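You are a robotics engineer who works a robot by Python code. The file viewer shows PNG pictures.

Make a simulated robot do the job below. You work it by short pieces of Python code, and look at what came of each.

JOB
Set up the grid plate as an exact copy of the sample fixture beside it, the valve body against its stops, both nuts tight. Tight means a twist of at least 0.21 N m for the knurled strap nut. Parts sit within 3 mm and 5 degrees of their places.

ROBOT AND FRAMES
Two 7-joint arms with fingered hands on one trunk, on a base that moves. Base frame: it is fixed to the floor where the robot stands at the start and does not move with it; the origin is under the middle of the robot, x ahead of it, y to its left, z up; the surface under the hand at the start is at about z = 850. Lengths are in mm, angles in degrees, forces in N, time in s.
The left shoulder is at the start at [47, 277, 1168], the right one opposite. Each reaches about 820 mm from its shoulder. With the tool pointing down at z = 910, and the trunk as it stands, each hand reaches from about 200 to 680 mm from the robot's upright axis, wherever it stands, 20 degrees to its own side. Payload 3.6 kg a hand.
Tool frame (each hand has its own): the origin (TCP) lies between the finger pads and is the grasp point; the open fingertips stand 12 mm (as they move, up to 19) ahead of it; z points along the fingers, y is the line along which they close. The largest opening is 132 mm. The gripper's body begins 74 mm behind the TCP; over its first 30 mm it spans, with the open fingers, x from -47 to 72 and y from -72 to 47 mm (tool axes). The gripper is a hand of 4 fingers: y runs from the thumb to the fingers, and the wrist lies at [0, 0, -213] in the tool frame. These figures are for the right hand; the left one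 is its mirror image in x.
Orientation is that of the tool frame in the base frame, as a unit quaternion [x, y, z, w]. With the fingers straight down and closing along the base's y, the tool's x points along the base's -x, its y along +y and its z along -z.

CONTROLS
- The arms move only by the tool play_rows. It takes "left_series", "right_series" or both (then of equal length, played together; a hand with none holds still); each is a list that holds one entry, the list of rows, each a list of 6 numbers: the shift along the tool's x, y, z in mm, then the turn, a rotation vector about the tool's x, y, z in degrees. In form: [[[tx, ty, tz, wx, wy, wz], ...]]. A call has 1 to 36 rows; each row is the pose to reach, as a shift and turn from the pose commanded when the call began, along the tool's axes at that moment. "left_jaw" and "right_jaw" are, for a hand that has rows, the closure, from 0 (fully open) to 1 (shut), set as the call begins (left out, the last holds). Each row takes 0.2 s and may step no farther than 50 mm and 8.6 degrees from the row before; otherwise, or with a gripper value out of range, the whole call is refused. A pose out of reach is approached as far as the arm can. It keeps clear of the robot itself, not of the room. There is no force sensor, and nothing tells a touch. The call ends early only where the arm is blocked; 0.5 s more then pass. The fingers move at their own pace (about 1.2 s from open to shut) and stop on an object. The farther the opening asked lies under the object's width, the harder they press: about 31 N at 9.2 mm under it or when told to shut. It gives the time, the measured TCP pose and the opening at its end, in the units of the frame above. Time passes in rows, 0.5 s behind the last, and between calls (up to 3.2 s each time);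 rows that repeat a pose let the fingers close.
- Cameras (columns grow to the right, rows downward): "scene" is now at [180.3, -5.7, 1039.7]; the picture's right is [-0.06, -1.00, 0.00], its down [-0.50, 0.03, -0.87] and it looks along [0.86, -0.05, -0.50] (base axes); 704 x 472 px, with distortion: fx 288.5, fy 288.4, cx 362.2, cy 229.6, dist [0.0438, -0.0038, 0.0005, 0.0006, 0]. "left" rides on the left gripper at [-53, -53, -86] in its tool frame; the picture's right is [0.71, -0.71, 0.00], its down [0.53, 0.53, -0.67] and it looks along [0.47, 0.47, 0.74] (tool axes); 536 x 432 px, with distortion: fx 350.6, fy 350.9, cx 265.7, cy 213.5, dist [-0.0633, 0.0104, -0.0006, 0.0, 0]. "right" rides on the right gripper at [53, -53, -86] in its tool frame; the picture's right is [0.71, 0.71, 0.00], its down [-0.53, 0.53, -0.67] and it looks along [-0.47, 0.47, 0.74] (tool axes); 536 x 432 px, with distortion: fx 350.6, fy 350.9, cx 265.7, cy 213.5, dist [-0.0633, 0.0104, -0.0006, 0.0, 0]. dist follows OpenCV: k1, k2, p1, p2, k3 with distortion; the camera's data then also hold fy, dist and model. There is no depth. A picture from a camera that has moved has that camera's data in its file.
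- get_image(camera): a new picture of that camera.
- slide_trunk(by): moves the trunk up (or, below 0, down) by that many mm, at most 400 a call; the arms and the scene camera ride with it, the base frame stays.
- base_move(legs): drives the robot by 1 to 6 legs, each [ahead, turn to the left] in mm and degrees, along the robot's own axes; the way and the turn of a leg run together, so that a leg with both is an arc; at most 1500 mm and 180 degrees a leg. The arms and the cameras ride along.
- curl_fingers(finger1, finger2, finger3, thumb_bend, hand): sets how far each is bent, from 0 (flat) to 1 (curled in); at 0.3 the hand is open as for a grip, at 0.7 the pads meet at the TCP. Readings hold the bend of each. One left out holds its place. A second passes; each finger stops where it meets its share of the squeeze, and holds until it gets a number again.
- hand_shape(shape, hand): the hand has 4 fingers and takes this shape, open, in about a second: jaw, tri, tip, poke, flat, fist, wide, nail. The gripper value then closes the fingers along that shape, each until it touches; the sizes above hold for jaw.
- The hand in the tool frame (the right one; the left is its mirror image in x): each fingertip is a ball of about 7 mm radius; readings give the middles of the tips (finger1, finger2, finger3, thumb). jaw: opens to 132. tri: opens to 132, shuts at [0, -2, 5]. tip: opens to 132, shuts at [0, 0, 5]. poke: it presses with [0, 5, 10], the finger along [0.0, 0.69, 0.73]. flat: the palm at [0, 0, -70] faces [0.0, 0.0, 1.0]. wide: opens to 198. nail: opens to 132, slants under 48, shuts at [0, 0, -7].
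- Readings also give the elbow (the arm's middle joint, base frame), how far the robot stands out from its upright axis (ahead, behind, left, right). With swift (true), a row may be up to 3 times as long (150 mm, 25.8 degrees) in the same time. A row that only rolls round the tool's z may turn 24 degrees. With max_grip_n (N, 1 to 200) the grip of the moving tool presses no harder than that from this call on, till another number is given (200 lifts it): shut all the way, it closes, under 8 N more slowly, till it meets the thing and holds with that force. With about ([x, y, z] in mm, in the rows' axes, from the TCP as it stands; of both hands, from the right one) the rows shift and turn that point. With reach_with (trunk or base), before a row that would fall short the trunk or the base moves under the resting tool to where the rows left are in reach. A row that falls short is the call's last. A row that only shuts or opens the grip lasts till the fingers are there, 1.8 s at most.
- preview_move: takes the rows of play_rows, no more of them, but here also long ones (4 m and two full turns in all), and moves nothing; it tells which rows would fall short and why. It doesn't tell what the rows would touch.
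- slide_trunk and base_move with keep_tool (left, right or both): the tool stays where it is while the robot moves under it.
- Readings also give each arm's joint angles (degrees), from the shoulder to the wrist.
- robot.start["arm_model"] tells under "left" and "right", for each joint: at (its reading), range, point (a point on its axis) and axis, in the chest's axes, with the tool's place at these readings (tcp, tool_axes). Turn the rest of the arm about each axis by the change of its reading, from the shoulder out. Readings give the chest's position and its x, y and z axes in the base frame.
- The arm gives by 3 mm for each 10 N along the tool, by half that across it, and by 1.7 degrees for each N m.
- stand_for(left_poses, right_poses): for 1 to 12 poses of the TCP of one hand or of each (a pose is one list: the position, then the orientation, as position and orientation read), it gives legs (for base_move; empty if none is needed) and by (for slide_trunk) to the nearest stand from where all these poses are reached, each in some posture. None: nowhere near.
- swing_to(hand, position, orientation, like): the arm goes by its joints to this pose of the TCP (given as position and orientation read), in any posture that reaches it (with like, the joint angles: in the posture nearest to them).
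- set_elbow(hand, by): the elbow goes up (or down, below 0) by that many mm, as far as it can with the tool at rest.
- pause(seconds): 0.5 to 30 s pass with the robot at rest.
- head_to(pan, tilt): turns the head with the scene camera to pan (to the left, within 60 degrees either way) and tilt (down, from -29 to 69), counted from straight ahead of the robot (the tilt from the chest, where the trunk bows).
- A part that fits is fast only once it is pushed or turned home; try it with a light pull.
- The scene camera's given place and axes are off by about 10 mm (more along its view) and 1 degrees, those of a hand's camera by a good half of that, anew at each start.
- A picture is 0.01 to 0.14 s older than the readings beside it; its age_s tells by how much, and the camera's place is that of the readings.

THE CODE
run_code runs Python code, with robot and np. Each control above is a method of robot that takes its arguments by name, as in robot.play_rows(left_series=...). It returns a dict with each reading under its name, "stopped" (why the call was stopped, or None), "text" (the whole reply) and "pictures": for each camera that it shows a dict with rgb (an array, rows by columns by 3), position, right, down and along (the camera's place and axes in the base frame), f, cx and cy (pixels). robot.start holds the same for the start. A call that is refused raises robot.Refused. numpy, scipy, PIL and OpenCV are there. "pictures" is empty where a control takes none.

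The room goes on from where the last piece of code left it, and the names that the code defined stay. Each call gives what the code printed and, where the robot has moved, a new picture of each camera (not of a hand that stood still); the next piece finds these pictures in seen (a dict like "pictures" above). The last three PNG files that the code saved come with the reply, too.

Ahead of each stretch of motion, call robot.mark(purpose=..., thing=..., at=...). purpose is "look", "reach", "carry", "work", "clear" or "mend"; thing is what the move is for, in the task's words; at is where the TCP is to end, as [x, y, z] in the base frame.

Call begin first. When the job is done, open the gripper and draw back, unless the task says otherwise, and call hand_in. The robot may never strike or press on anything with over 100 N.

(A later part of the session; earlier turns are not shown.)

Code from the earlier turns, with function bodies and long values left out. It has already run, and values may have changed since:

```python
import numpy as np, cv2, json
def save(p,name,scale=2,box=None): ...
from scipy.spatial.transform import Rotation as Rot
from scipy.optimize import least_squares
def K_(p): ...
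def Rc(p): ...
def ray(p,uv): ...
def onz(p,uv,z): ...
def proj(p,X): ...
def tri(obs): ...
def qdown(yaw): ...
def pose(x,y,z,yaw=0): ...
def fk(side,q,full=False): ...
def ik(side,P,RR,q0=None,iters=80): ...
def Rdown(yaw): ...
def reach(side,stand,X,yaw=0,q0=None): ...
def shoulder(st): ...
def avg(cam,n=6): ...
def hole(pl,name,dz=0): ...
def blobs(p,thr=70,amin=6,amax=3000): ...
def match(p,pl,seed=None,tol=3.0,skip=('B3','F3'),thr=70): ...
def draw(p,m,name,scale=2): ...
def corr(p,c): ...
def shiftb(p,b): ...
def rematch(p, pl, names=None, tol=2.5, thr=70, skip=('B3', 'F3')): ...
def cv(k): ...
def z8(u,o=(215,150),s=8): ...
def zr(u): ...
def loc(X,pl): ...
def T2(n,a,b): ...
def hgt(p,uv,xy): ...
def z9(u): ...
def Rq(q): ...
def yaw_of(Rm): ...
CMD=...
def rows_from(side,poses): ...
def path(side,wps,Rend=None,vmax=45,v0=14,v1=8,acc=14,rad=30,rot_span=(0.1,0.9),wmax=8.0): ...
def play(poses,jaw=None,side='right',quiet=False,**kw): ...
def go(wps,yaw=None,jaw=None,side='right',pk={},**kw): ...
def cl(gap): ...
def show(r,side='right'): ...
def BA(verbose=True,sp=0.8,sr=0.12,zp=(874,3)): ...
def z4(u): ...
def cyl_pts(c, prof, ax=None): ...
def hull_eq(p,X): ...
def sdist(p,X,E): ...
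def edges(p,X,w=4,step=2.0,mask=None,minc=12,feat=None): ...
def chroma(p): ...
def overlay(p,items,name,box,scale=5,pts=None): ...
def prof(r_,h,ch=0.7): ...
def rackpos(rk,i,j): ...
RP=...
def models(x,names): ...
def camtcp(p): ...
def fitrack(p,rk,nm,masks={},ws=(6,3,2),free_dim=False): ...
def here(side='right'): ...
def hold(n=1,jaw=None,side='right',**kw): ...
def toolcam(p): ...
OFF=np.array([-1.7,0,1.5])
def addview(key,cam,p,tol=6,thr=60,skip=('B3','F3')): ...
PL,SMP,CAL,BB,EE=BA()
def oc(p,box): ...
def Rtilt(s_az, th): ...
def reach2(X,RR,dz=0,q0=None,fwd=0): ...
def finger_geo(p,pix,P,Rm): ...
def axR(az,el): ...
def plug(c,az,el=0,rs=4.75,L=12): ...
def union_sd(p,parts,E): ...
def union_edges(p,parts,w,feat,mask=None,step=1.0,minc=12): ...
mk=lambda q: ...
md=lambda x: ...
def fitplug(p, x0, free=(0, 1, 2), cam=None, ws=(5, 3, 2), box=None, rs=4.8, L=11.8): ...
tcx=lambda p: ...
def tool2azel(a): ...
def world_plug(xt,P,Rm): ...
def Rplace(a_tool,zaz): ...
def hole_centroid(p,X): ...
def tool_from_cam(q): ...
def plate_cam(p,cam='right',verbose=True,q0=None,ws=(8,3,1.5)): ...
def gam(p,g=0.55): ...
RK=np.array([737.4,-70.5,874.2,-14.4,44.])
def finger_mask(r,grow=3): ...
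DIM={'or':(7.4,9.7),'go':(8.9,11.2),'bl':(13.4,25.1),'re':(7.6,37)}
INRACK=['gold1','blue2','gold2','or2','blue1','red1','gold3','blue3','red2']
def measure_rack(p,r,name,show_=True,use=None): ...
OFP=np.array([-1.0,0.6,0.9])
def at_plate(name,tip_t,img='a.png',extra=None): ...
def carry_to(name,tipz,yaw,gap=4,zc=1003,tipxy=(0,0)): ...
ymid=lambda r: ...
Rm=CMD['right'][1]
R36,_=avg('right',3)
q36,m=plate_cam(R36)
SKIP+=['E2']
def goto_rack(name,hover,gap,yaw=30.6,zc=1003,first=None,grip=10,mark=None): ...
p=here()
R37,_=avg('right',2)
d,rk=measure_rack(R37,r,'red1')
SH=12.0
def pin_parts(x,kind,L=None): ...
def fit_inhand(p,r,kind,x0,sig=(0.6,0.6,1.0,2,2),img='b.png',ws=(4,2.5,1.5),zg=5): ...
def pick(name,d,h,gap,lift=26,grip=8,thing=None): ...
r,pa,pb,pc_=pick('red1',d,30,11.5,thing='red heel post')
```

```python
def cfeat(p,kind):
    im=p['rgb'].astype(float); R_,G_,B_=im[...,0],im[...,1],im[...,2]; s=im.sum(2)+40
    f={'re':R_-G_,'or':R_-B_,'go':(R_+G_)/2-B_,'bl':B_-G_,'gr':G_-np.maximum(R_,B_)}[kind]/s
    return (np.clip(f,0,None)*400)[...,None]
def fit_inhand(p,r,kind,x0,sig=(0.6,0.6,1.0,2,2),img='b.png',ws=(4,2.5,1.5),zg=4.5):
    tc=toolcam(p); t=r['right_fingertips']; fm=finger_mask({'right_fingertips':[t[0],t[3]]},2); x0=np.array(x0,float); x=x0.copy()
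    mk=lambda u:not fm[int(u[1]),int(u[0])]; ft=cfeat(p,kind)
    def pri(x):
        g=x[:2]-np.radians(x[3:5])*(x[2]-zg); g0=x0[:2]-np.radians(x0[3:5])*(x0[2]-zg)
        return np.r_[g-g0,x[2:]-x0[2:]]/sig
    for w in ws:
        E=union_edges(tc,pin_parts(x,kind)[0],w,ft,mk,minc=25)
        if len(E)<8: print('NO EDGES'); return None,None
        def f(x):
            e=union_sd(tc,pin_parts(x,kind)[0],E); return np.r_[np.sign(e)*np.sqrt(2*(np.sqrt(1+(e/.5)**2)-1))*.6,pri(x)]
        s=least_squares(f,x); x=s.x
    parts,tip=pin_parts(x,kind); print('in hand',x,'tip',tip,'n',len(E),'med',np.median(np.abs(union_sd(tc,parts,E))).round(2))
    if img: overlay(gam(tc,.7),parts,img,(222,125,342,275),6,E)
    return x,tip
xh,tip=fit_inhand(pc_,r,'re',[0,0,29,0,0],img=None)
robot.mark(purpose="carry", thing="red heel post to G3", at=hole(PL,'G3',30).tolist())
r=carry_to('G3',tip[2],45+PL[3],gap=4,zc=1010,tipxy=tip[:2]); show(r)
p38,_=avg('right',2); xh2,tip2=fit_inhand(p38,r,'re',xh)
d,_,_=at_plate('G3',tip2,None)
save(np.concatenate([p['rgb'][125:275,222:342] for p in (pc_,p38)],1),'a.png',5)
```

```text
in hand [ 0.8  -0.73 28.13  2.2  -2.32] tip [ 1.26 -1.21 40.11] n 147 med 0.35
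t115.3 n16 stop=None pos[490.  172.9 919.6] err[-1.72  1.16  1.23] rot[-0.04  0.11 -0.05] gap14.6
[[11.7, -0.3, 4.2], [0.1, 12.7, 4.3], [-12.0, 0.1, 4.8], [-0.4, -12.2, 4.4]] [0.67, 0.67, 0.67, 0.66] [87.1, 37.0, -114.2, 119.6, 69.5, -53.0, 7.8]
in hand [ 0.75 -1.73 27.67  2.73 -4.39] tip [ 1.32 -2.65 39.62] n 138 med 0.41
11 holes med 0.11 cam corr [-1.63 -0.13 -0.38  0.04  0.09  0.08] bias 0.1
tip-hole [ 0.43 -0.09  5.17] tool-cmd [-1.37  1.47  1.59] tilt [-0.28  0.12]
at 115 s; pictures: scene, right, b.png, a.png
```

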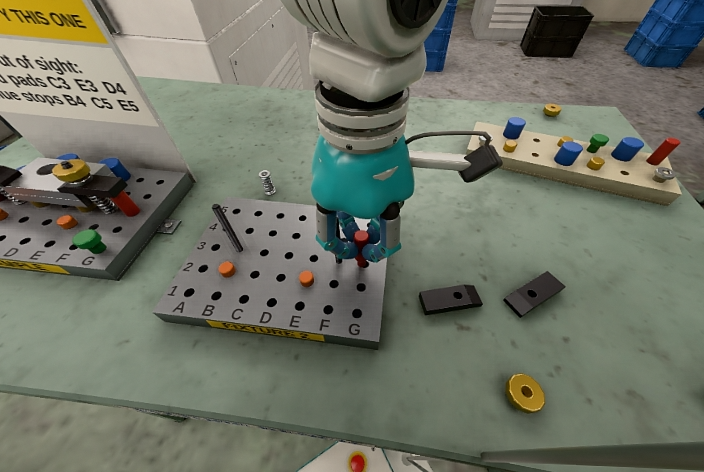

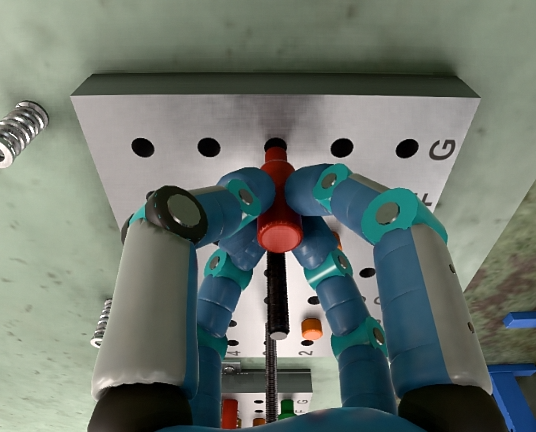

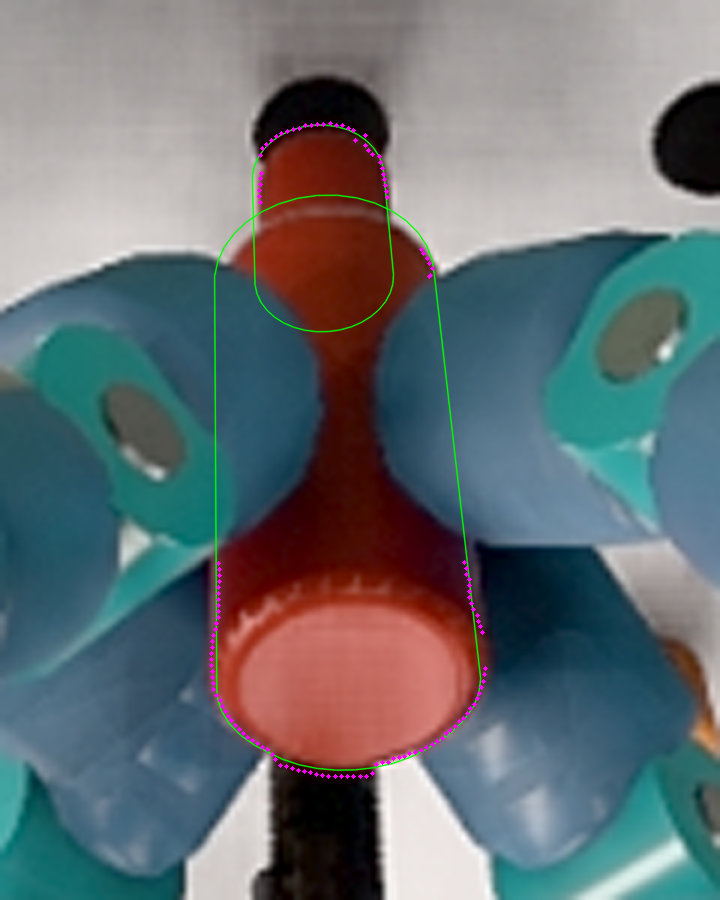

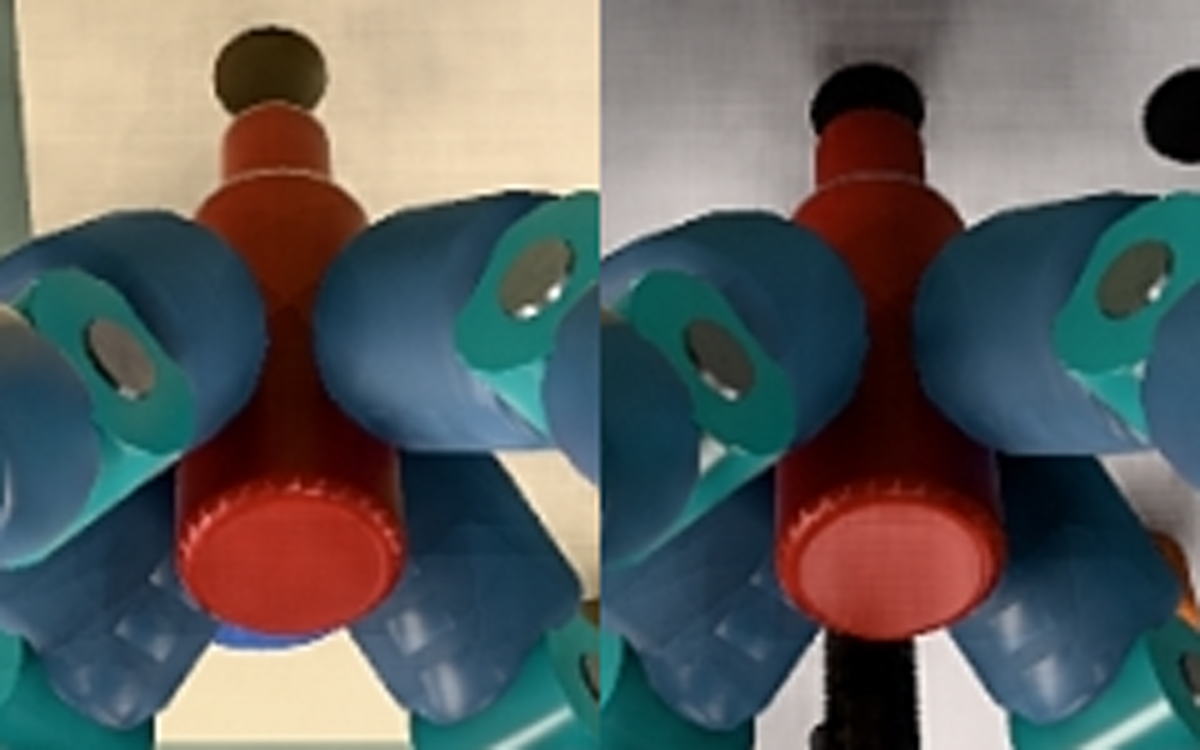

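```python
S38,_=avg('scene',4); qs,m=plate_cam(S38,'scene'); q38,m=plate_cam(p38); Pt,Rt=tool_from_cam(q38)
for L in (12,15,16,17,18):
    SH=L; x_,t_=fit_inhand(p38,r,'re',[0,0,29,0,0],img=None); print(L,Pt+Rt@t_-hole(PL,'G3'))
SH=16; x_,t_=fit_inhand(p38,r,'re',[0,0,29,0,0],img='b.png')
parts=[Pt+X@Rt.T for X in pin_parts(x_,'re')[0]]
overlay(gam(qs,.7),parts+[cyl_pts(hole(PL,'G3'),[(5,0)])],'a.png',(340,222,385,280),18)
save(gam(S38,.7),'c.png',18,(340,222,385,280))
```

```text
24 holes med 0.06 cam corr [-0.04  0.34 -0.64  0.03  0.04 -0.04] bias -0.04
11 holes med 0.11 cam corr [-1.63 -0.13 -0.38  0.04  0.09  0.08] bias 0.1
in hand [ 0.24 -0.9  27.69  1.65 -2.69] tip [ 0.59 -1.46 39.67] n 124 med 0.47
12 [0.08 1.27 5.12]
in hand [-0.09 -0.45 27.71  0.98 -1.87] tip [ 0.16 -0.94 42.7 ] n 152 med 0.4
15 [-0.    1.94  2.09]
in hand [-0.19 -0.3  27.47  0.33 -1.09] tip [-0.09 -0.61 43.46] n 151 med 0.34
16 [-0.07  2.36  1.33]
in hand [-0.31 -0.14 27.28 -0.25 -0.43] tip [-0.38 -0.27 44.28] n 151 med 0.39
17 [-0.12  2.8   0.52]
in hand [-0.48  0.06 27.12 -0.86  0.23] tip [-0.75  0.13 45.12] n 153 med 0.37
18 [-0.15  3.35 -0.32]
in hand [-0.19 -0.3  27.47  0.33 -1.09] tip [-0.09 -0.61 43.46] n 151 med 0.34
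at 115 s; pictures: b.png, a.png, c.png
```

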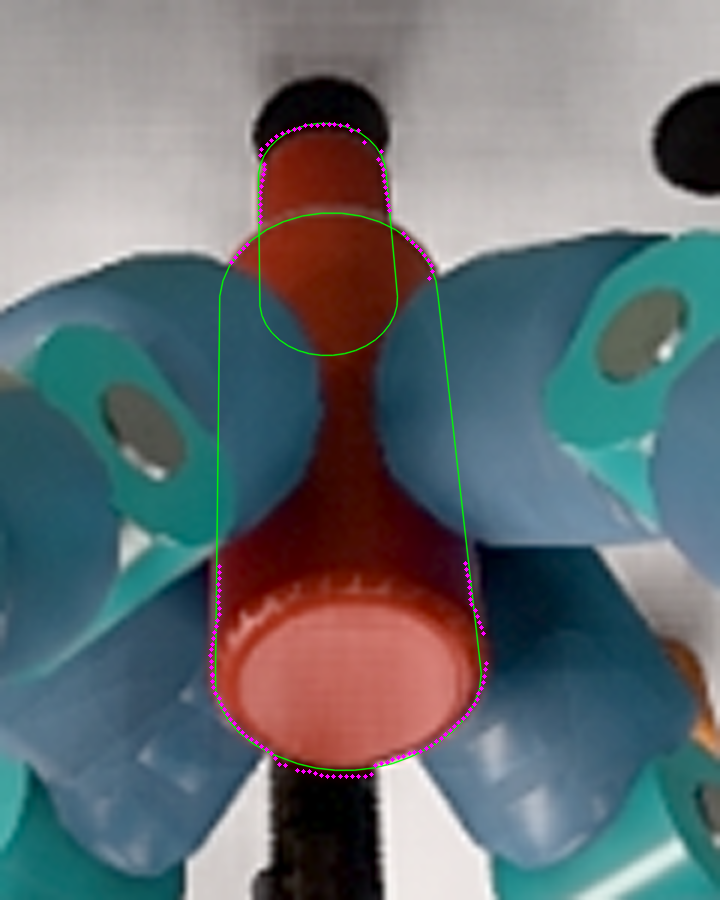

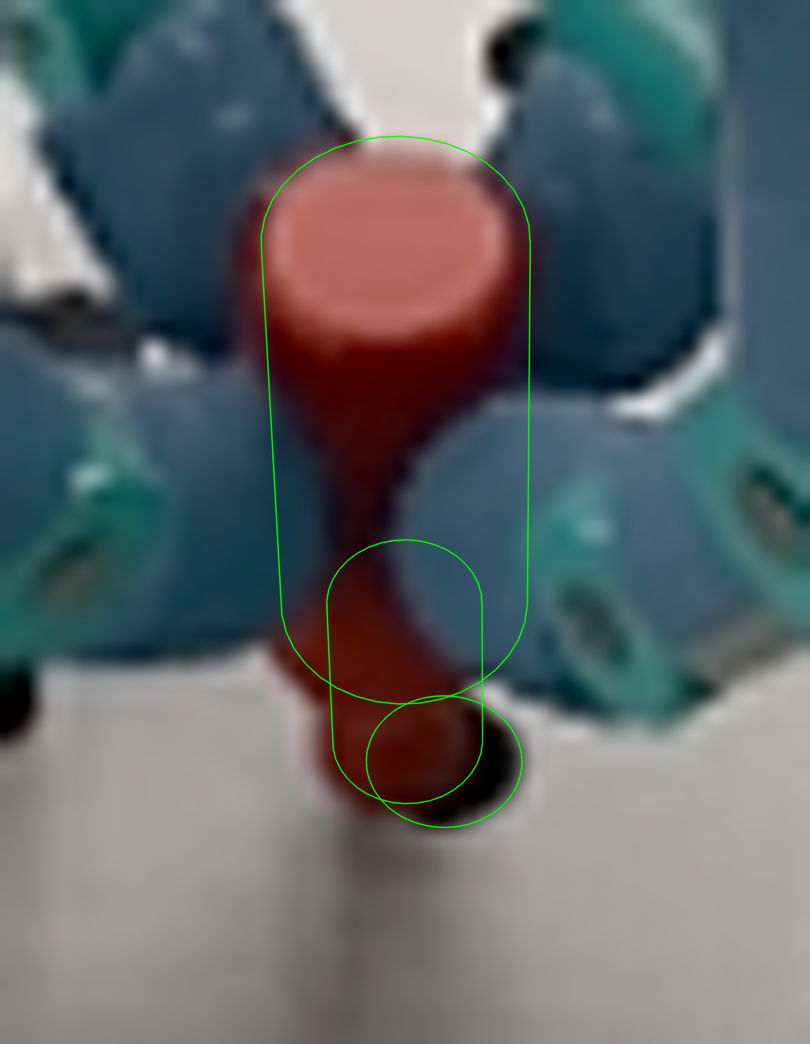

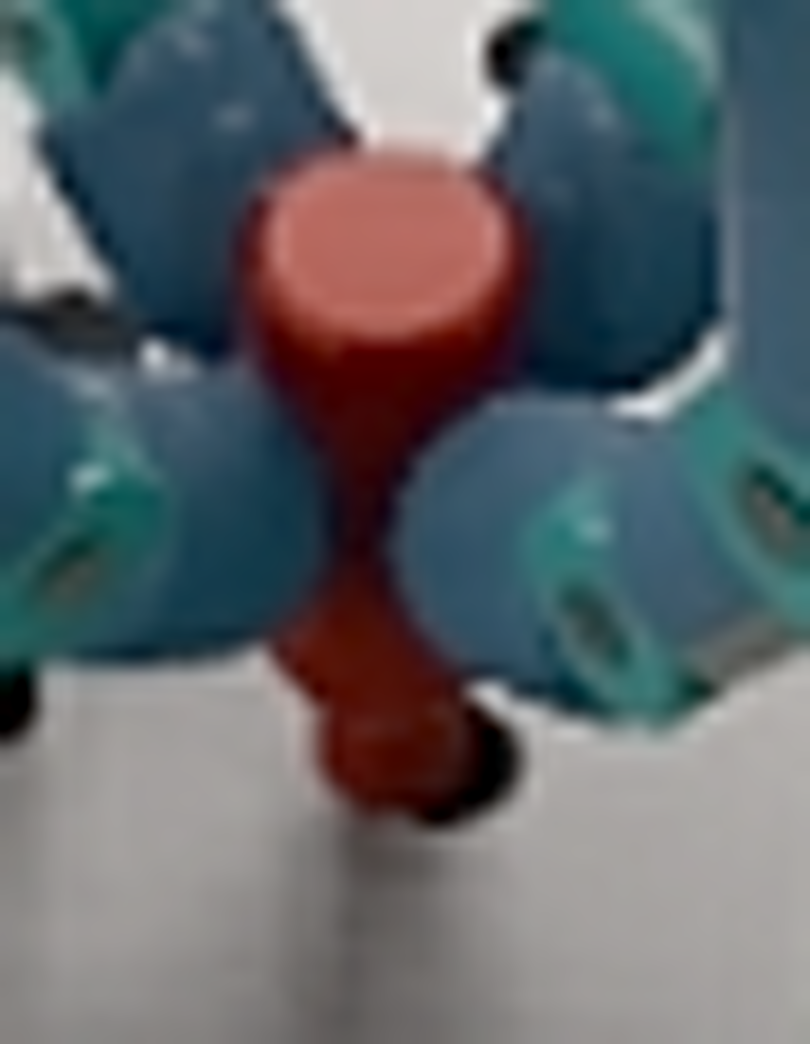

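```python
SH=16
Rm=CMD['right'][1]; p=here()+[0.1,-3.0,0]
r=play([(p+[0,0,z],Rm) for z in (0.6,0.3,-1,-2.6,-4.3)])
tip=np.array([-0.65,-0.05,44.5])
d,p39,q39=at_plate('G3',tip,None); x_,t_=fit_inhand(p39,r,'re',x_,img='b.png')
S39,_=avg('scene',2); save(gam(S39,.7),'a.png',12,(340,222,385,280))
```

```text
t116.7 n5 stop=None pos[490.8 169.3 915.8] err[-1.02  0.56  1.73] rot[ 0.06  0.15 -0.05] gap14.2
10 holes med 0.1 cam corr [-2.1   0.39  0.02  0.02  0.17 -0.05] bias 0.06
tip-hole [ 0.72 -0.32 -3.85] tool-cmd [-0.65  1.01  1.74] tilt [-0.29  0.12]
in hand [-0.77  0.95 27.27 -1.43  1.77] tip [-1.16  1.44 43.25] n 140 med 0.3
at 117 s; pictures: scene, right, b.png, a.png
```

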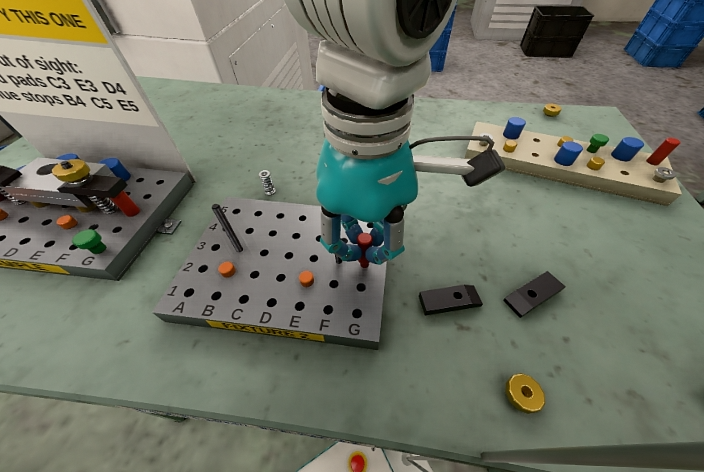

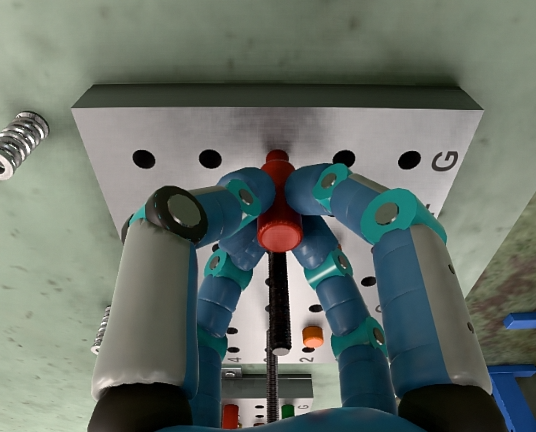

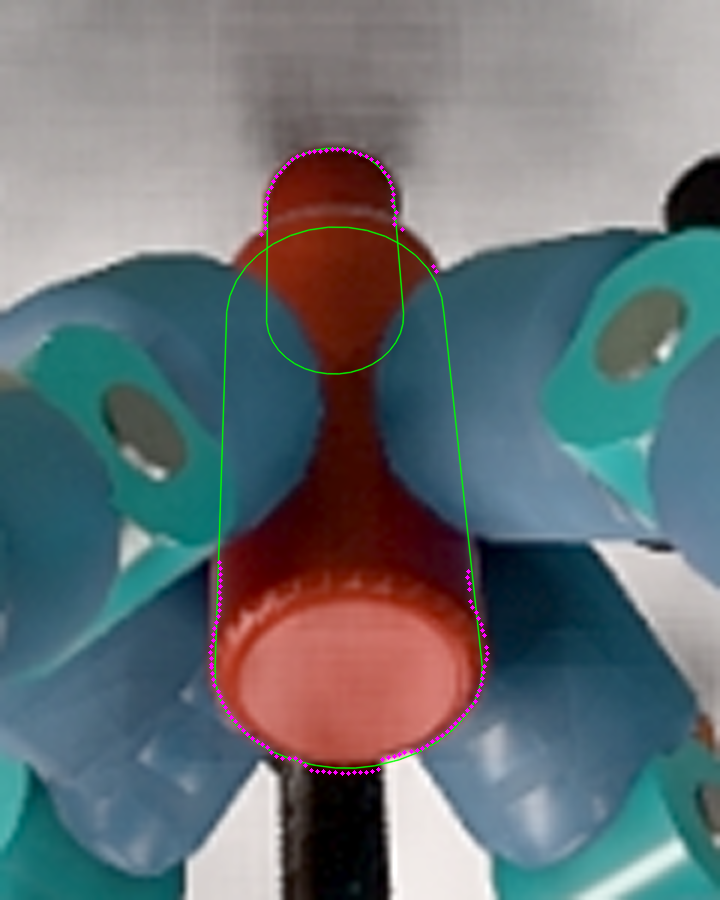

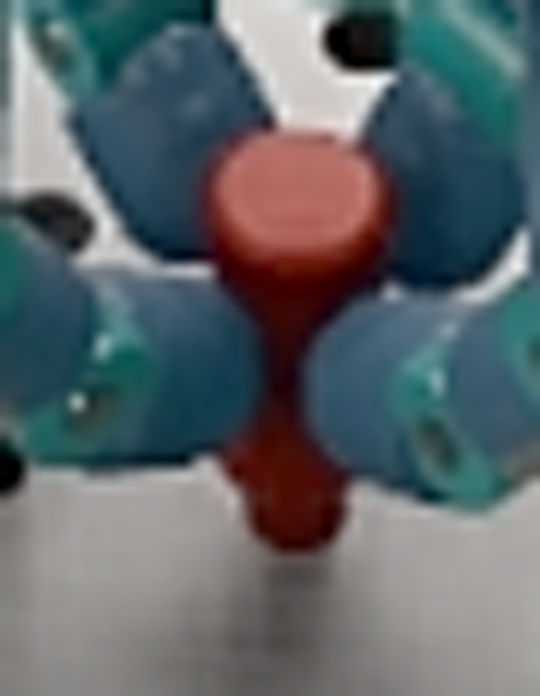

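```python
def seat(dz,gap,dxy=(0,0),name=None,kind=None,thing=''):
    Rm=CMD['right'][1]; p=here(); n=int(np.ceil(dz/3.5))
    r=play([(p+np.r_[np.array(dxy)*min(1,2*k/n),-dz*k/n],Rm) for k in range(1,n+1)])
    robot.mark(purpose="clear", thing=thing, at=here().tolist())
    r=hold(1,cl(gap)); pp,_=avg('right',2); q,m=plate_cam(pp)
    if name:
        SKIP.append(name)
        if kind in DIM:
            X=lambda v:cyl_pts(hole(PL,name)+[0,0,v[0]],prof(*DIM[kind],1.0))[::2]
            overlay(gam(q,.7),[X([0])],'b.png',(212,135,352,285),5)
    return r,pp,q
r,pp,q=seat(12.3,26,(-0.5,0.2),'G3','re','red heel post at G3')
r=goto_rack('gold1',50,30,mark='gold pad'); show(r)
R40,_=avg('right',2); d,rk=measure_rack(R40,r,'gold1')
```

```text
t118.0 n4 stop=None pos[490.7 168.2 903.8] err[-0.62 -0.74  2.03] rot[ 0.02  0.26 -0.05] gap14.5
t119.5 n1 stop=None pos[490.3 168.5 904. ] err[-1.02 -0.44  2.23] rot[-0.09  0.21 -0.05] gap25.3
11 holes med 0.07 cam corr [-1.45  0.21 -0.04  0.07  0.06 -0.03] bias 0.01
t122.8 n14 stop=None pos[747.9 -32.2 923.2] err[-1.15 -0.44  0.5 ] rot[-0.11 -0.03 -0.11] gap28.7
[[20.7, 0.1, 5.8], [0.5, 22.4, 5.5], [-21.9, -1.1, 5.2], [-0.2, -22.4, 5.3]] [0.61, 0.61, 0.61, 0.61] [81.9, 78.0, -122.7, 101.0, 93.9, -40.9, -48.7]
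rack [737.98 -71.3  875.   -13.14] med 0.18 {'gold1': 71, 'blue1': 55} own [-0.04  0.01] rel [  0.29  -1.1  -48.29] cam-cmd [-2.31  0.51  0.58]
at 123 s; pictures: scene, right, b.png, a.png
```

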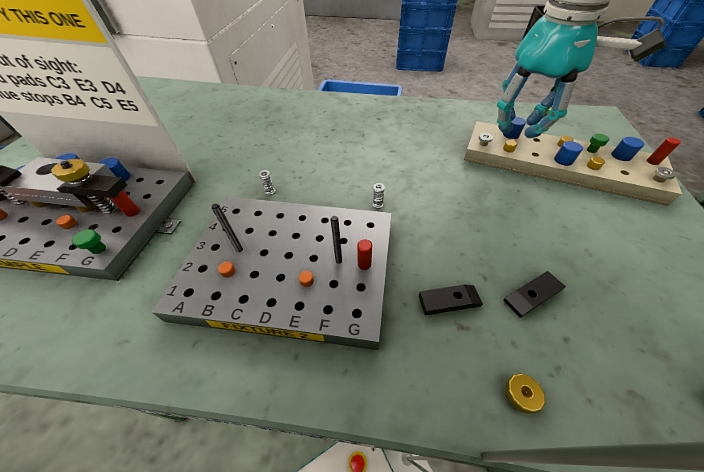

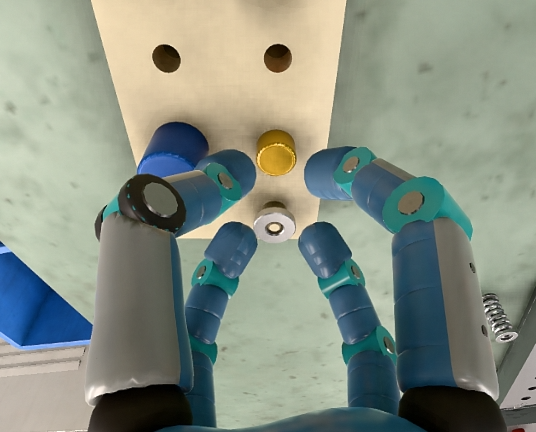

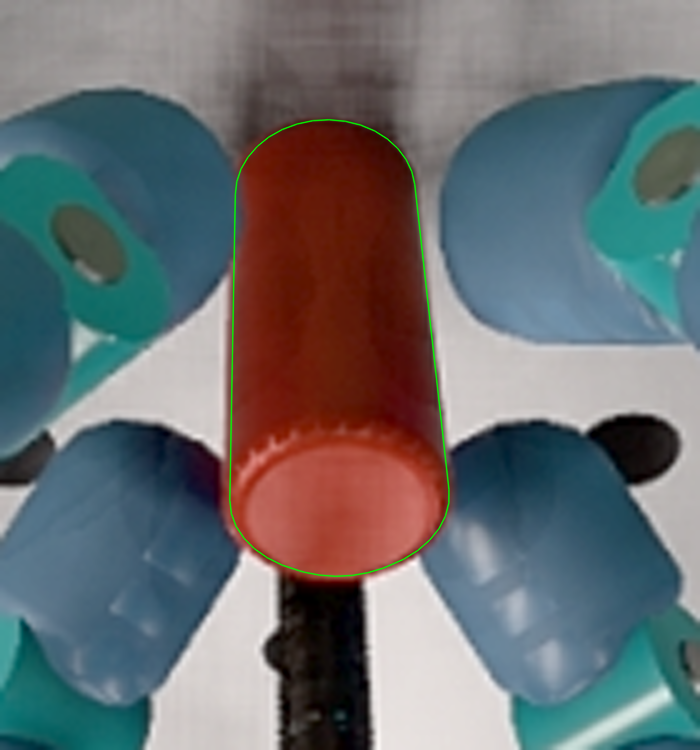

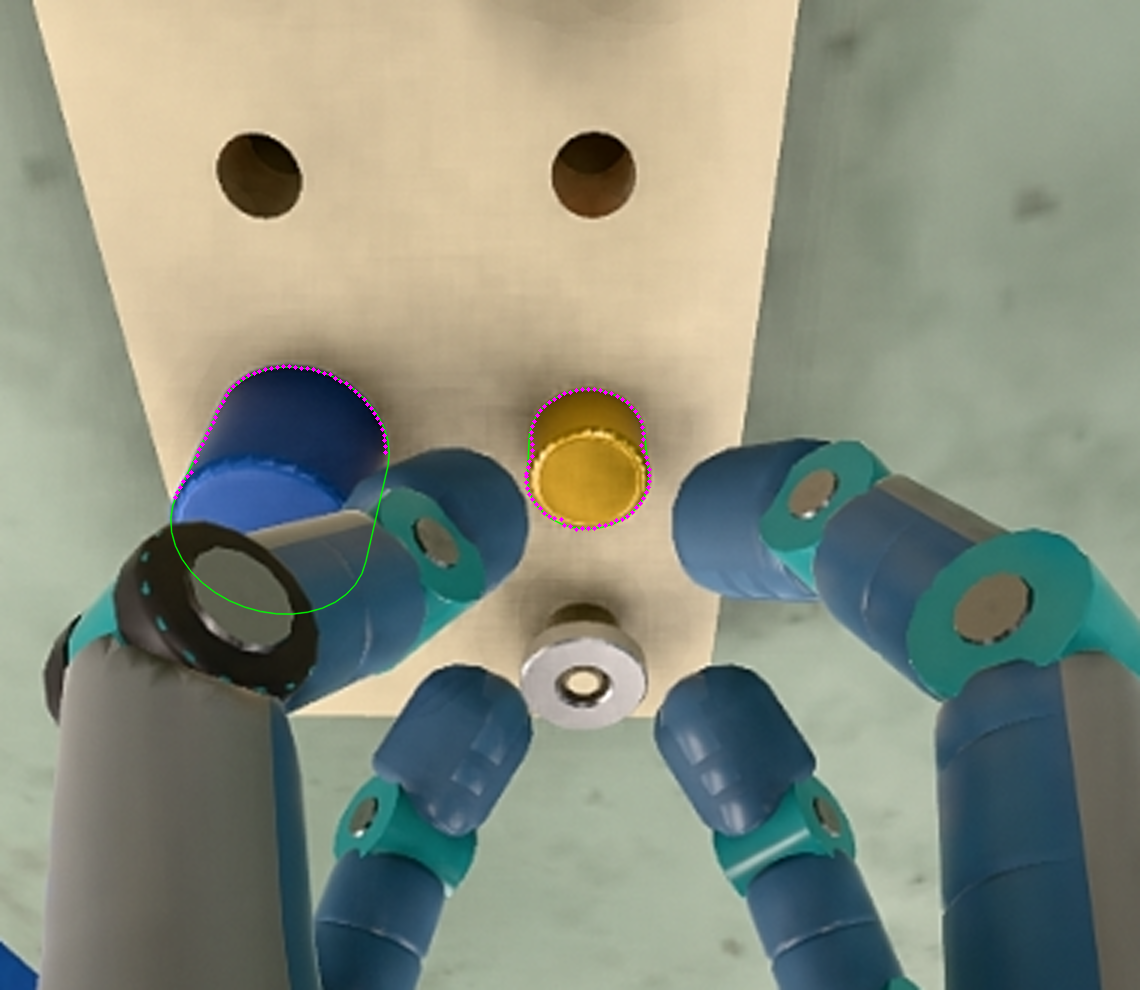

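```python
EMPTY=['or1','or2','red1']; RK[:4]=[737.6,-71.0,874.0,-14.55]; RH=[5.4]
def measure_rack(p,r,name,show_=True,free_r=False):
    q=corr(p,CAL['right']); fm=finger_mask(r); ft=chroma(p); gr=p['rgb'].astype(float)
    nm=[n for n in INRACK+EMPTY if n[:2] in DIM and np.linalg.norm(rackpos(RK,*RP[n])-rackpos(RK,*RP[name]))<125 or n in EMPTY]
    nm=[n for n in nm if (lambda u:-20<u[0]<550 and -20<u[1]<400)(proj(q,rackpos(RK,*RP[n]))) and (rackpos(RK,*RP[n])-q['position'])@q['along']>40]
    def mod(x): return {n:cyl_pts(rackpos(np.r_[x[:4],RK[4]],*RP[n]),[(x[4],0)] if n in EMPTY else prof(*DIM[n[:2]]))[::2] for n in nm}
    inside=lambda u:2<u[0]<533 and 2<u[1]<429 and not fm[int(u[1]),int(u[0])]
    x=np.r_[RK[:4],RH[0]]; x0=x.copy()
    for w in (7,3,2):
        ms=mod(x); eq={n:hull_eq(q,X)[1] for n,X in ms.items()}; Es={}
        for n,X in ms.items():
            mk=lambda u:inside(u) and all((e[:,:2]@u+e[:,2]).max()>w for k,e in eq.items() if k!=n)
            Es[n]=edges(q,X,w,feat=gr if n in EMPTY else ft,mask=mk,step=1.0 if n in EMPTY else 2.0,minc=70 if n in EMPTY else 12)
        s=least_squares(lambda x:np.r_[np.concatenate([sdist(q,X,Es[n]) for n,X in mod(x).items()]),(x-x0)/[5,5,3,.15,1 if free_r else .02]],x,loss='soft_l1',f_scale=0.3); x=s.x
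    rk=np.r_[x[:4],RK[4]]; X=rackpos(rk,*RP[name]); own=None
    if name in Es and len(Es[name])>25:
        own=least_squares(lambda v:sdist(q,cyl_pts(X+[v[0],v[1],0],prof(*DIM[name[:2]]))[::2],Es[name]),[0,0.],loss='soft_l1',f_scale=.3).x; X=X+[own[0],own[1],0]
    Pc,Rt=camtcp(p)
    print('rack',x,'med',np.median(np.abs(s.fun)).round(2),{n:len(e) for n,e in Es.items()},'own',own,'rel',X-Pc,'cam-cmd',Pc-here())
    if show_: overlay(q,list(mod(x).values()),'a.png',(100,0,440,300),2.5,np.concatenate(list(Es.values())))
    return X-Pc,x
d,xx=measure_rack(R40,r,'gold1',free_r=True); RH[0]=xx[4]
```

```text
rack [737.23 -70.37 873.66 -14.3    5.52] med 0.12 {'gold1': 70, 'blue1': 46, 'or1': 90, 'red1': 89} own [0.06 0.05] rel [  0.43  -0.32 -49.63] cam-cmd [-2.31  0.51  0.58]
at 123 s; pictures: a.png
```

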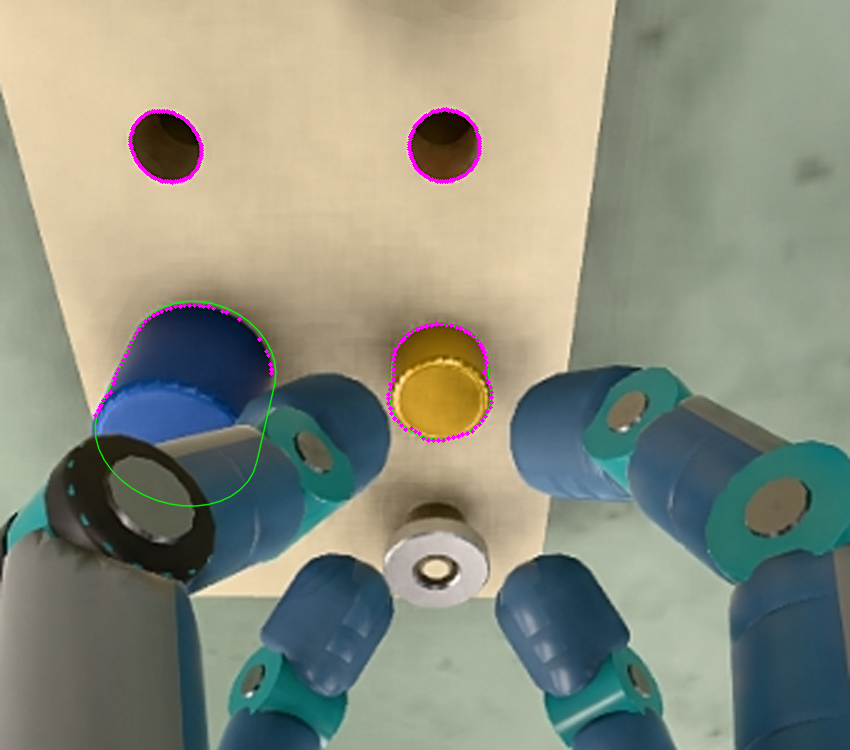

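```python
tgt=here()+d+[0,0,11.9]
robot.mark(purpose="reach", thing="gold pad", at=tgt.tolist())
r=go([tgt+[0,0,20],tgt],pk=dict(vmax=20,v0=10,v1=3,acc=4)); show(r)
pa,_=avg('right',2); d2,_=measure_rack(pa,r,'gold1',show_=False)
r=hold(1,cl(14.8),max_grip_n=8); show(r); pb,_=avg('right',2)
robot.mark(purpose="carry", thing="gold pad", at=(tgt+[0,0,6]).tolist())
r=go([tgt+[0,0,6]],pk=dict(vmax=4,v0=3,v1=3,acc=3)); show(r); pc_,_=avg('right',2)
r=robot.pause(seconds=3); show(r); pd,_=avg('right',2)
save(np.concatenate([p['rgb'][150:255,237:322] for p in (pa,pb,pc_,pd)],1),'a.png',4.5)
```

```text
t123.9 n4 stop=None pos[746.4 -31.9 885.9] err[-3.08  0.18  0.93] rot[-0.08 -0.14 -0.22] gap28.7
[[20.7, 0.1, 5.8], [-0.5, 20.7, 5.6], [-20.3, 0.4, 5.5], [-0.2, -22.4, 5.3]] [0.61, 0.61, 0.61, 0.61] [76.6, 73.8, -122.1, 96.5, 92.8, -37.1, -48.0]
rack [737.68 -70.23 873.12 -14.42   5.53] med 0.11 {'gold1': 66, 'blue1': 0, 'or1': 109, 'red1': 108} own [0.03 0.4 ] rel [  0.61   0.25 -12.96] cam-cmd [-2.41  0.73  1.1 ]
t124.9 n1 stop=None pos[746.6 -32.  885.4] err[-2.88  0.08  0.43] rot[-0.19 -0.17 -0.22] gap17.5
[[14.6, -0.4, 3.2], [-0.3, 14.1, 4.0], [-13.0, 0.4, 4.1], [-0.6, -12.9, 3.8]] [0.67, 0.66, 0.67, 0.65] [76.6, 73.7, -122.1, 96.5, 92.8, -37.1, -47.9]
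t125.7 n2 stop=None pos[747.7 -31.4 891.9] err[-1.78  0.68  0.93] rot[-0.44 -0.12 -0.11] gap17.4
[[13.5, -0.2, 4.9], [-0.3, 14.1, 4.0], [-13.0, 0.4, 4.1], [-0.6, -12.9, 3.8]] [0.67, 0.66, 0.67, 0.65] [77.3, 74.4, -122.0, 97.3, 92.6, -37.8, -47.8]
[[13.5, -0.2, 4.9], [-0.3, 14.1, 4.0], [-13.0, 0.4, 4.1], [-0.6, -12.9, 3.8]] [0.67, 0.66, 0.67, 0.65] [77.3, 74.4, -122.0, 97.3, 92.6, -37.7, -47.8]
at 129 s; pictures: scene, right, a.png
```

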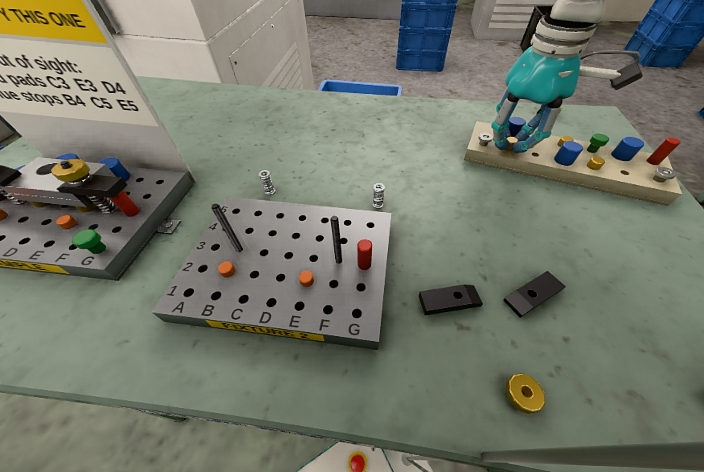

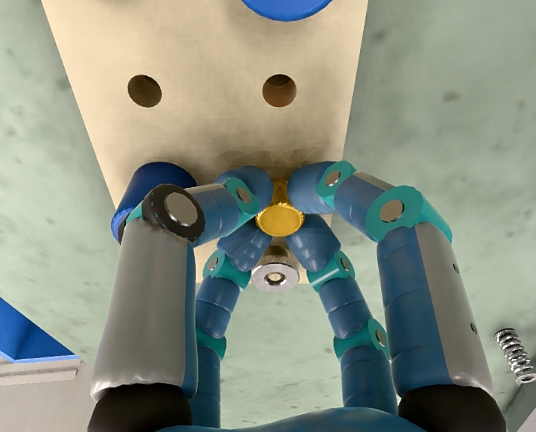

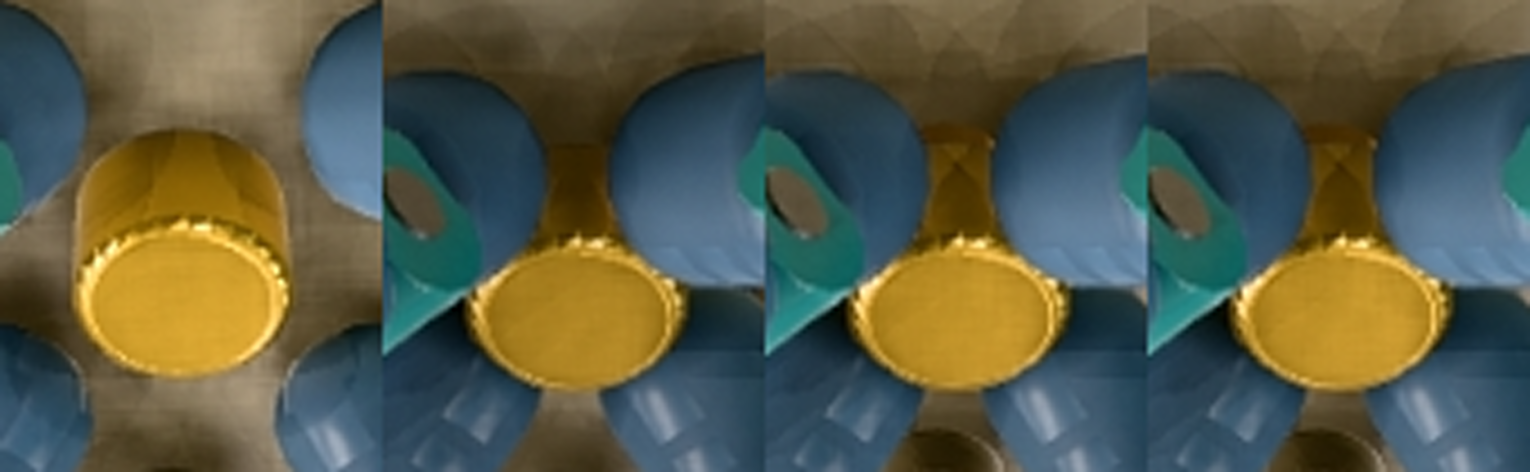

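```python
INRACK.remove('gold1'); EMPTY.append('gold1')
def scene_mask(q,r,Pt,Rt):
    m=np.zeros(q['rgb'].shape[:2],np.uint8)
    cdir=(q['position']-Pt)@Rt; cdir[2]=0; cdir/=np.linalg.norm(cdir)
    for t in np.array(r['right_fingertips']):
        rho=np.hypot(*t[:2]); e=np.r_[t[:2]/rho,0]; z=np.array([0,0,1.])
        if e@cdir<-0.3: continue
        J=[(e*35+z*-76,10),(e*(41+0.33*(rho-7))+z*-32,9.5),(e*(rho+12.5-0.08*(rho-7))+z*-10,8.8),(t,8)]
        for (a,ra),(b,rb) in zip(J[:-1],J[1:]):
            for s in np.linspace(0,1,14):
                X=Pt+Rt@(a+(b-a)*s); Xc=(X-q['position'])@Rc(q); uv=proj(q,X)
                cv2.circle(m,(int(round(uv[0])),int(round(uv[1]))),int((ra+(rb-ra)*s)*288.5/Xc[2]*np.linalg.norm(Xc)/Xc[2]+1.5),1,-1)
    return m
def rho_(e,c): return np.sign(e)*np.sqrt(2*(np.sqrt(1+(e/c)**2)-1))
def locate_pin(r,name,kind,x0,L=None,sig=(0.7,0.7,1.0,1.5,1.5),use_scene=True,freeL=False,img=True):
    global SH
    p,_=avg('right',2); q,m=plate_cam(p); Pt,Rt=tool_from_cam(q); tc=toolcam(p)
    t=r['right_fingertips']; fm=finger_mask({'right_fingertips':[t[0],t[3]]},2); ft=cfeat(p,kind)
    if use_scene:
        s_,_=avg('scene',3); qs,ms=plate_cam(s_,'scene'); sm=scene_mask(qs,r,Pt,Rt); fs=cfeat(s_,kind)
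    x0=np.r_[x0,L or SH].astype(float); x=x0.copy(); sg=np.r_[sig,3 if freeL else .05]
    W=lambda parts:[Pt+X@Rt.T for X in parts]
    def pri(x):
        g=x[:2]-np.radians(x[3:5])*(x[2]-4.5); g0=x0[:2]-np.radians(x0[3:5])*(x0[2]-4.5)
        return np.r_[g-g0,x[2:]-x0[2:]]/sg
    for w in (5,2.5,1.5):
        parts=pin_parts(x[:5],kind,x[5])[0]
        E=union_edges(tc,parts,w,ft,lambda u:not fm[int(u[1]),int(u[0])],minc=25)
        Es=union_edges(qs,W(parts),min(w,2),fs,lambda u:not sm[int(round(u[1])),int(round(u[0]))],step=.5,minc=25) if use_scene else np.zeros((0,2))
        if len(E)<10: print('PIN NOT SEEN'); return None,None
        def f(x):
            parts=pin_parts(x[:5],kind,x[5])[0]
            return np.r_[rho_(union_sd(tc,parts,E),.5)*.6,rho_(union_sd(qs,W(parts),Es),.4)*.6 if len(Es) else [],pri(x)]
        x=least_squares(f,x).x
    parts,tip=pin_parts(x[:5],kind,x[5]); d=Pt+Rt@tip-hole(PL,name)
    print('in hand',x,'tip',tip,'n',len(E),len(Es),'tip-hole',d,'tool-cmd',Pt-here())
    if img:
        Hh=cyl_pts(hole(PL,name),[(5,0)])
        overlay(gam(q,.7),W(parts)+[Hh],'a.png',(222,125,342,275),5.5,E)
        if use_scene:
            u=proj(qs,hole(PL,name)).astype(int); overlay(gam(qs,.7),W(parts)+[Hh],'b.png',(u[0]-25,u[1]-45,u[0]+25,u[1]+15),13,Es if len(Es) else None)
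    return d,x
def carry_to(name,tipz,yaw,gap=4,zc=1003,tipxy=(0,0),slow=0,thing=''):
    Rf=Rdown(yaw); tgt=hole(PL,name,gap)-Rf@np.r_[tipxy,tipz]-OFP; p=here()
    u=(tgt-p)[:2]; u/=np.linalg.norm(u)
    ps=path('right',[[p[0],p[1],zc-25],np.r_[tgt[:2]-u*110,zc+4],[tgt[0],tgt[1],zc+4],tgt],Rf,rad=[35,60,32],rot_span=(.15,.75),v0=4 if slow else 10,v1=4,acc=6 if slow else 8)
    pv=robot.preview_move(right_series=[rows_from('right',ps)])
    if 'every row' not in pv['text']: print(pv['text']); return None
    robot.mark(purpose="carry", thing=thing or name, at=tgt.tolist())
    return play(ps)
OFP=np.array([-1.2,0.9,1.0])
r=carry_to('D4',27.3,45+PL[3],gap=3,slow=1,thing='gold pad to D4'); show(r)
d,xg=locate_pin(r,'D4','go',[0,0,11.3,0,0],14,freeL=True)
```

```text
t132.9 n19 stop=None pos[518.9 259.7 905.9] err[-1.68 -0.42  1.44] rot[ 0.17  0.19 -0.05] gap17.4
[[13.5, -0.2, 4.9], [-0.3, 14.1, 4.0], [-13.0, 0.4, 4.1], [-0.6, -12.9, 3.8]] [0.67, 0.67, 0.67, 0.65] [88.9, 27.0, -112.7, 98.1, 85.3, -50.2, -8.2]
15 holes med 0.12 cam corr [ 0.63  0.11  0.98 -0.08 -0.01  0.02] bias 0.22
23 holes med 0.06 cam corr [ 0.09  0.59 -0.64  0.05  0.03 -0.03] bias -0.04
in hand [-0.07  0.29 10.4  -0.14 -0.92 17.04] tip [-0.12  0.02 27.44] n 100 27 tip-hole [-0.87 -0.19  4.14] tool-cmd [-2.08  0.48  2.28]
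at 133 s; pictures: scene, right, a.png, b.png
```

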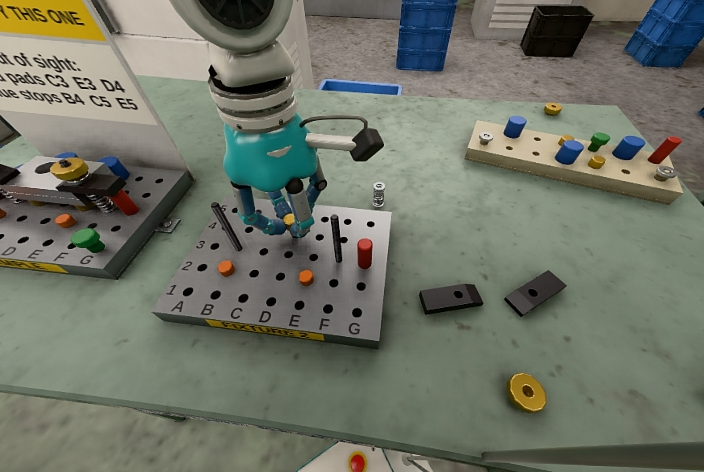

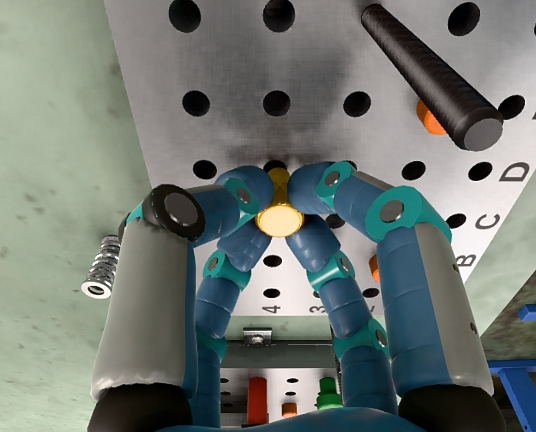

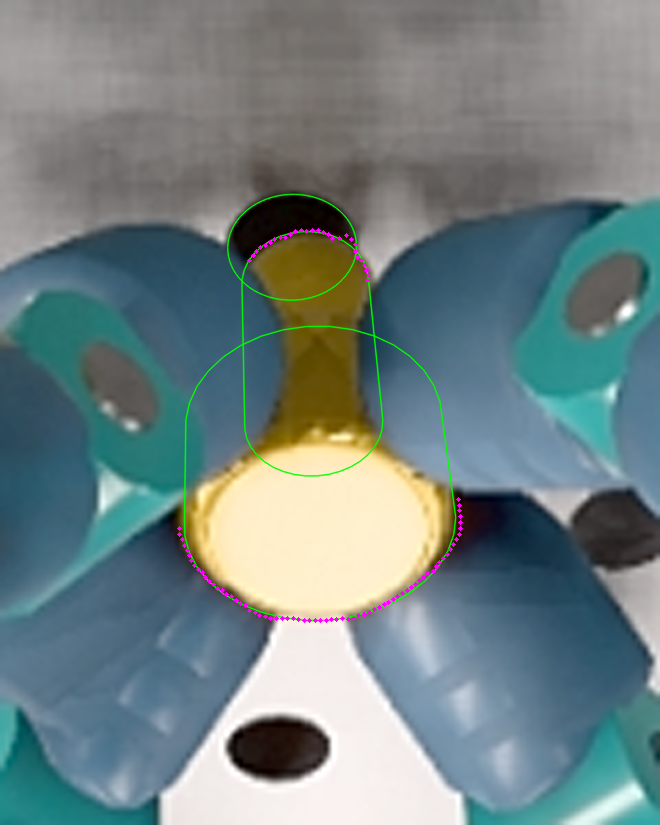

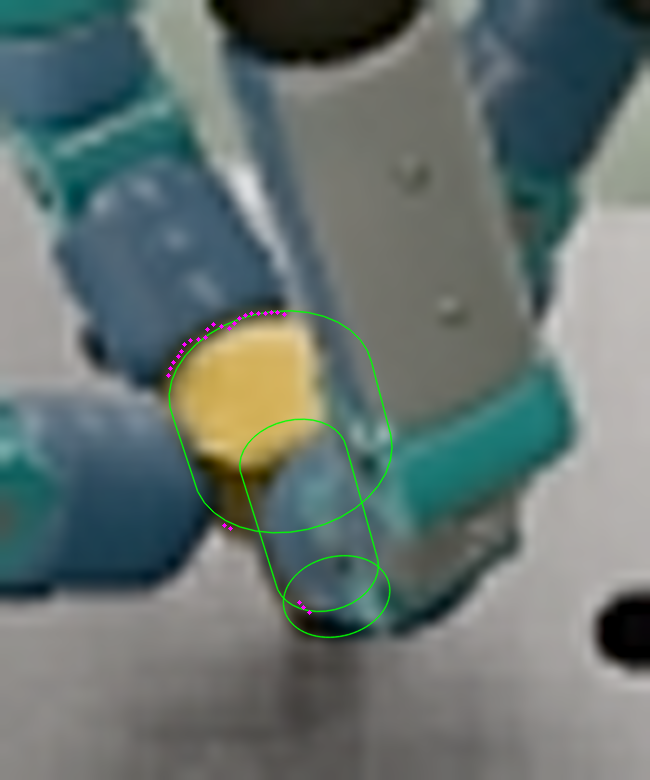

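```python
DIM['go']=(9.0,11.6); SH=16
def insert(name,kind,d,x,depth,opengap,thing):
    Rm=CMD['right'][1]; p=here()-np.r_[d[:2],0]; h=d[2]
    zs=([-(h-1.8)*0.6] if h>3 else [0])+[-(h-0.8),-(h+0.7),-(h+2.3),-(h+4.2)]
    r=play([(p+[0,0,z],Rm) for z in zs])
    pp,_=avg('right',2); q,m=plate_cam(pp,verbose=False); Pt,Rt=tool_from_cam(q)
    x2,t2=fit_inhand(pp,r,kind,x[:5],img=None,ws=(6,3,1.5)); _,t1=pin_parts(x[:5],kind,x[5])
    d2=Pt+Rt@t1-hole(PL,name); print('after entering: nominal tip-hole',d2)
    top=lambda x:proj(toolcam(pp),pin_parts(x,kind)[0][-2])[:,1].max()
    sh=top(x2)-top(x[:5]); print('top shift px',round(sh,2))
    if abs(sh)>2.5 or d2[2]>-2.6:
        print('CHECK'); overlay(gam(q,.7),[cyl_pts(hole(PL,name),[(5,0)])],'b.png',(222,125,342,275),6); return None
    g=Pt+Rt@np.r_[x[:2]-np.radians(x[3:5])*(x[2]-4.5),4.5]-hole(PL,name)
    r,pp,q=seat(depth+d2[2],opengap,-np.clip(g[:2],-1,1),name,kind,thing)
    return r
r=insert('D4','go',d,xg,13.8,27,'gold pad at D4')
if r:
    r=goto_rack('gold2',50,30,mark='gold pad'); show(r)
    R41,_=avg('right',2); d,rk=measure_rack(R41,r,'gold2')
```

```text
t134.1 n5 stop=None pos[520.3 260.9 896.9] err[-1.15  0.59  0.79] rot[ 0.11  0.04 -0.05] gap17.4
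in hand [-0.06  0.74 10.94 -1.82  5.3 ] tip [-0.57  2.22 26.86] n 94 med 0.5
after entering: nominal tip-hole [ 0.34  0.02 -5.  ]
top shift px -0.92
t135.2 n3 stop=None pos[519.2 259.6 888.9] err[-2.16 -0.57  1.59] rot[ 0.15 -0.06 -0.05] gap17.4
t136.5 n1 stop=None pos[519.  259.6 889. ] err[-2.36 -0.57  1.69] rot[ 0.21  0.09 -0.05] gap26.7
14 holes med 0.17 cam corr [0.89 0.74 0.25 0.06 0.05 0.01] bias 0.22
t140.2 n17 stop=None pos[ 717.  -150.   923.4] err[-2.2  -1.57  0.9 ] rot[ 0.14 -0.08  0.14] gap30.8
[[21.3, -0.1, 5.3], [-0.4, 21.6, 5.2], [-20.2, -0.1, 5.0], [-0.7, -20.8, 5.2]] [0.61, 0.61, 0.61, 0.6] [75.8, 96.0, -124.1, 109.2, 88.3, -37.0, -58.3]
rack [737.52 -71.29 873.86 -14.42   5.52] med 0.24 {'blue2': 55, 'gold2': 62, 'gold3': 9, 'blue3': 131, 'or1': 10, 'or2': 89, 'red1': 17, 'gold1': 40} own [0.03 0.09] rel [  1.39   0.66 -49.97] cam-cmd [-2.97 -0.9   1.33]
at 140 s; pictures: scene, right, b.png, a.png
```

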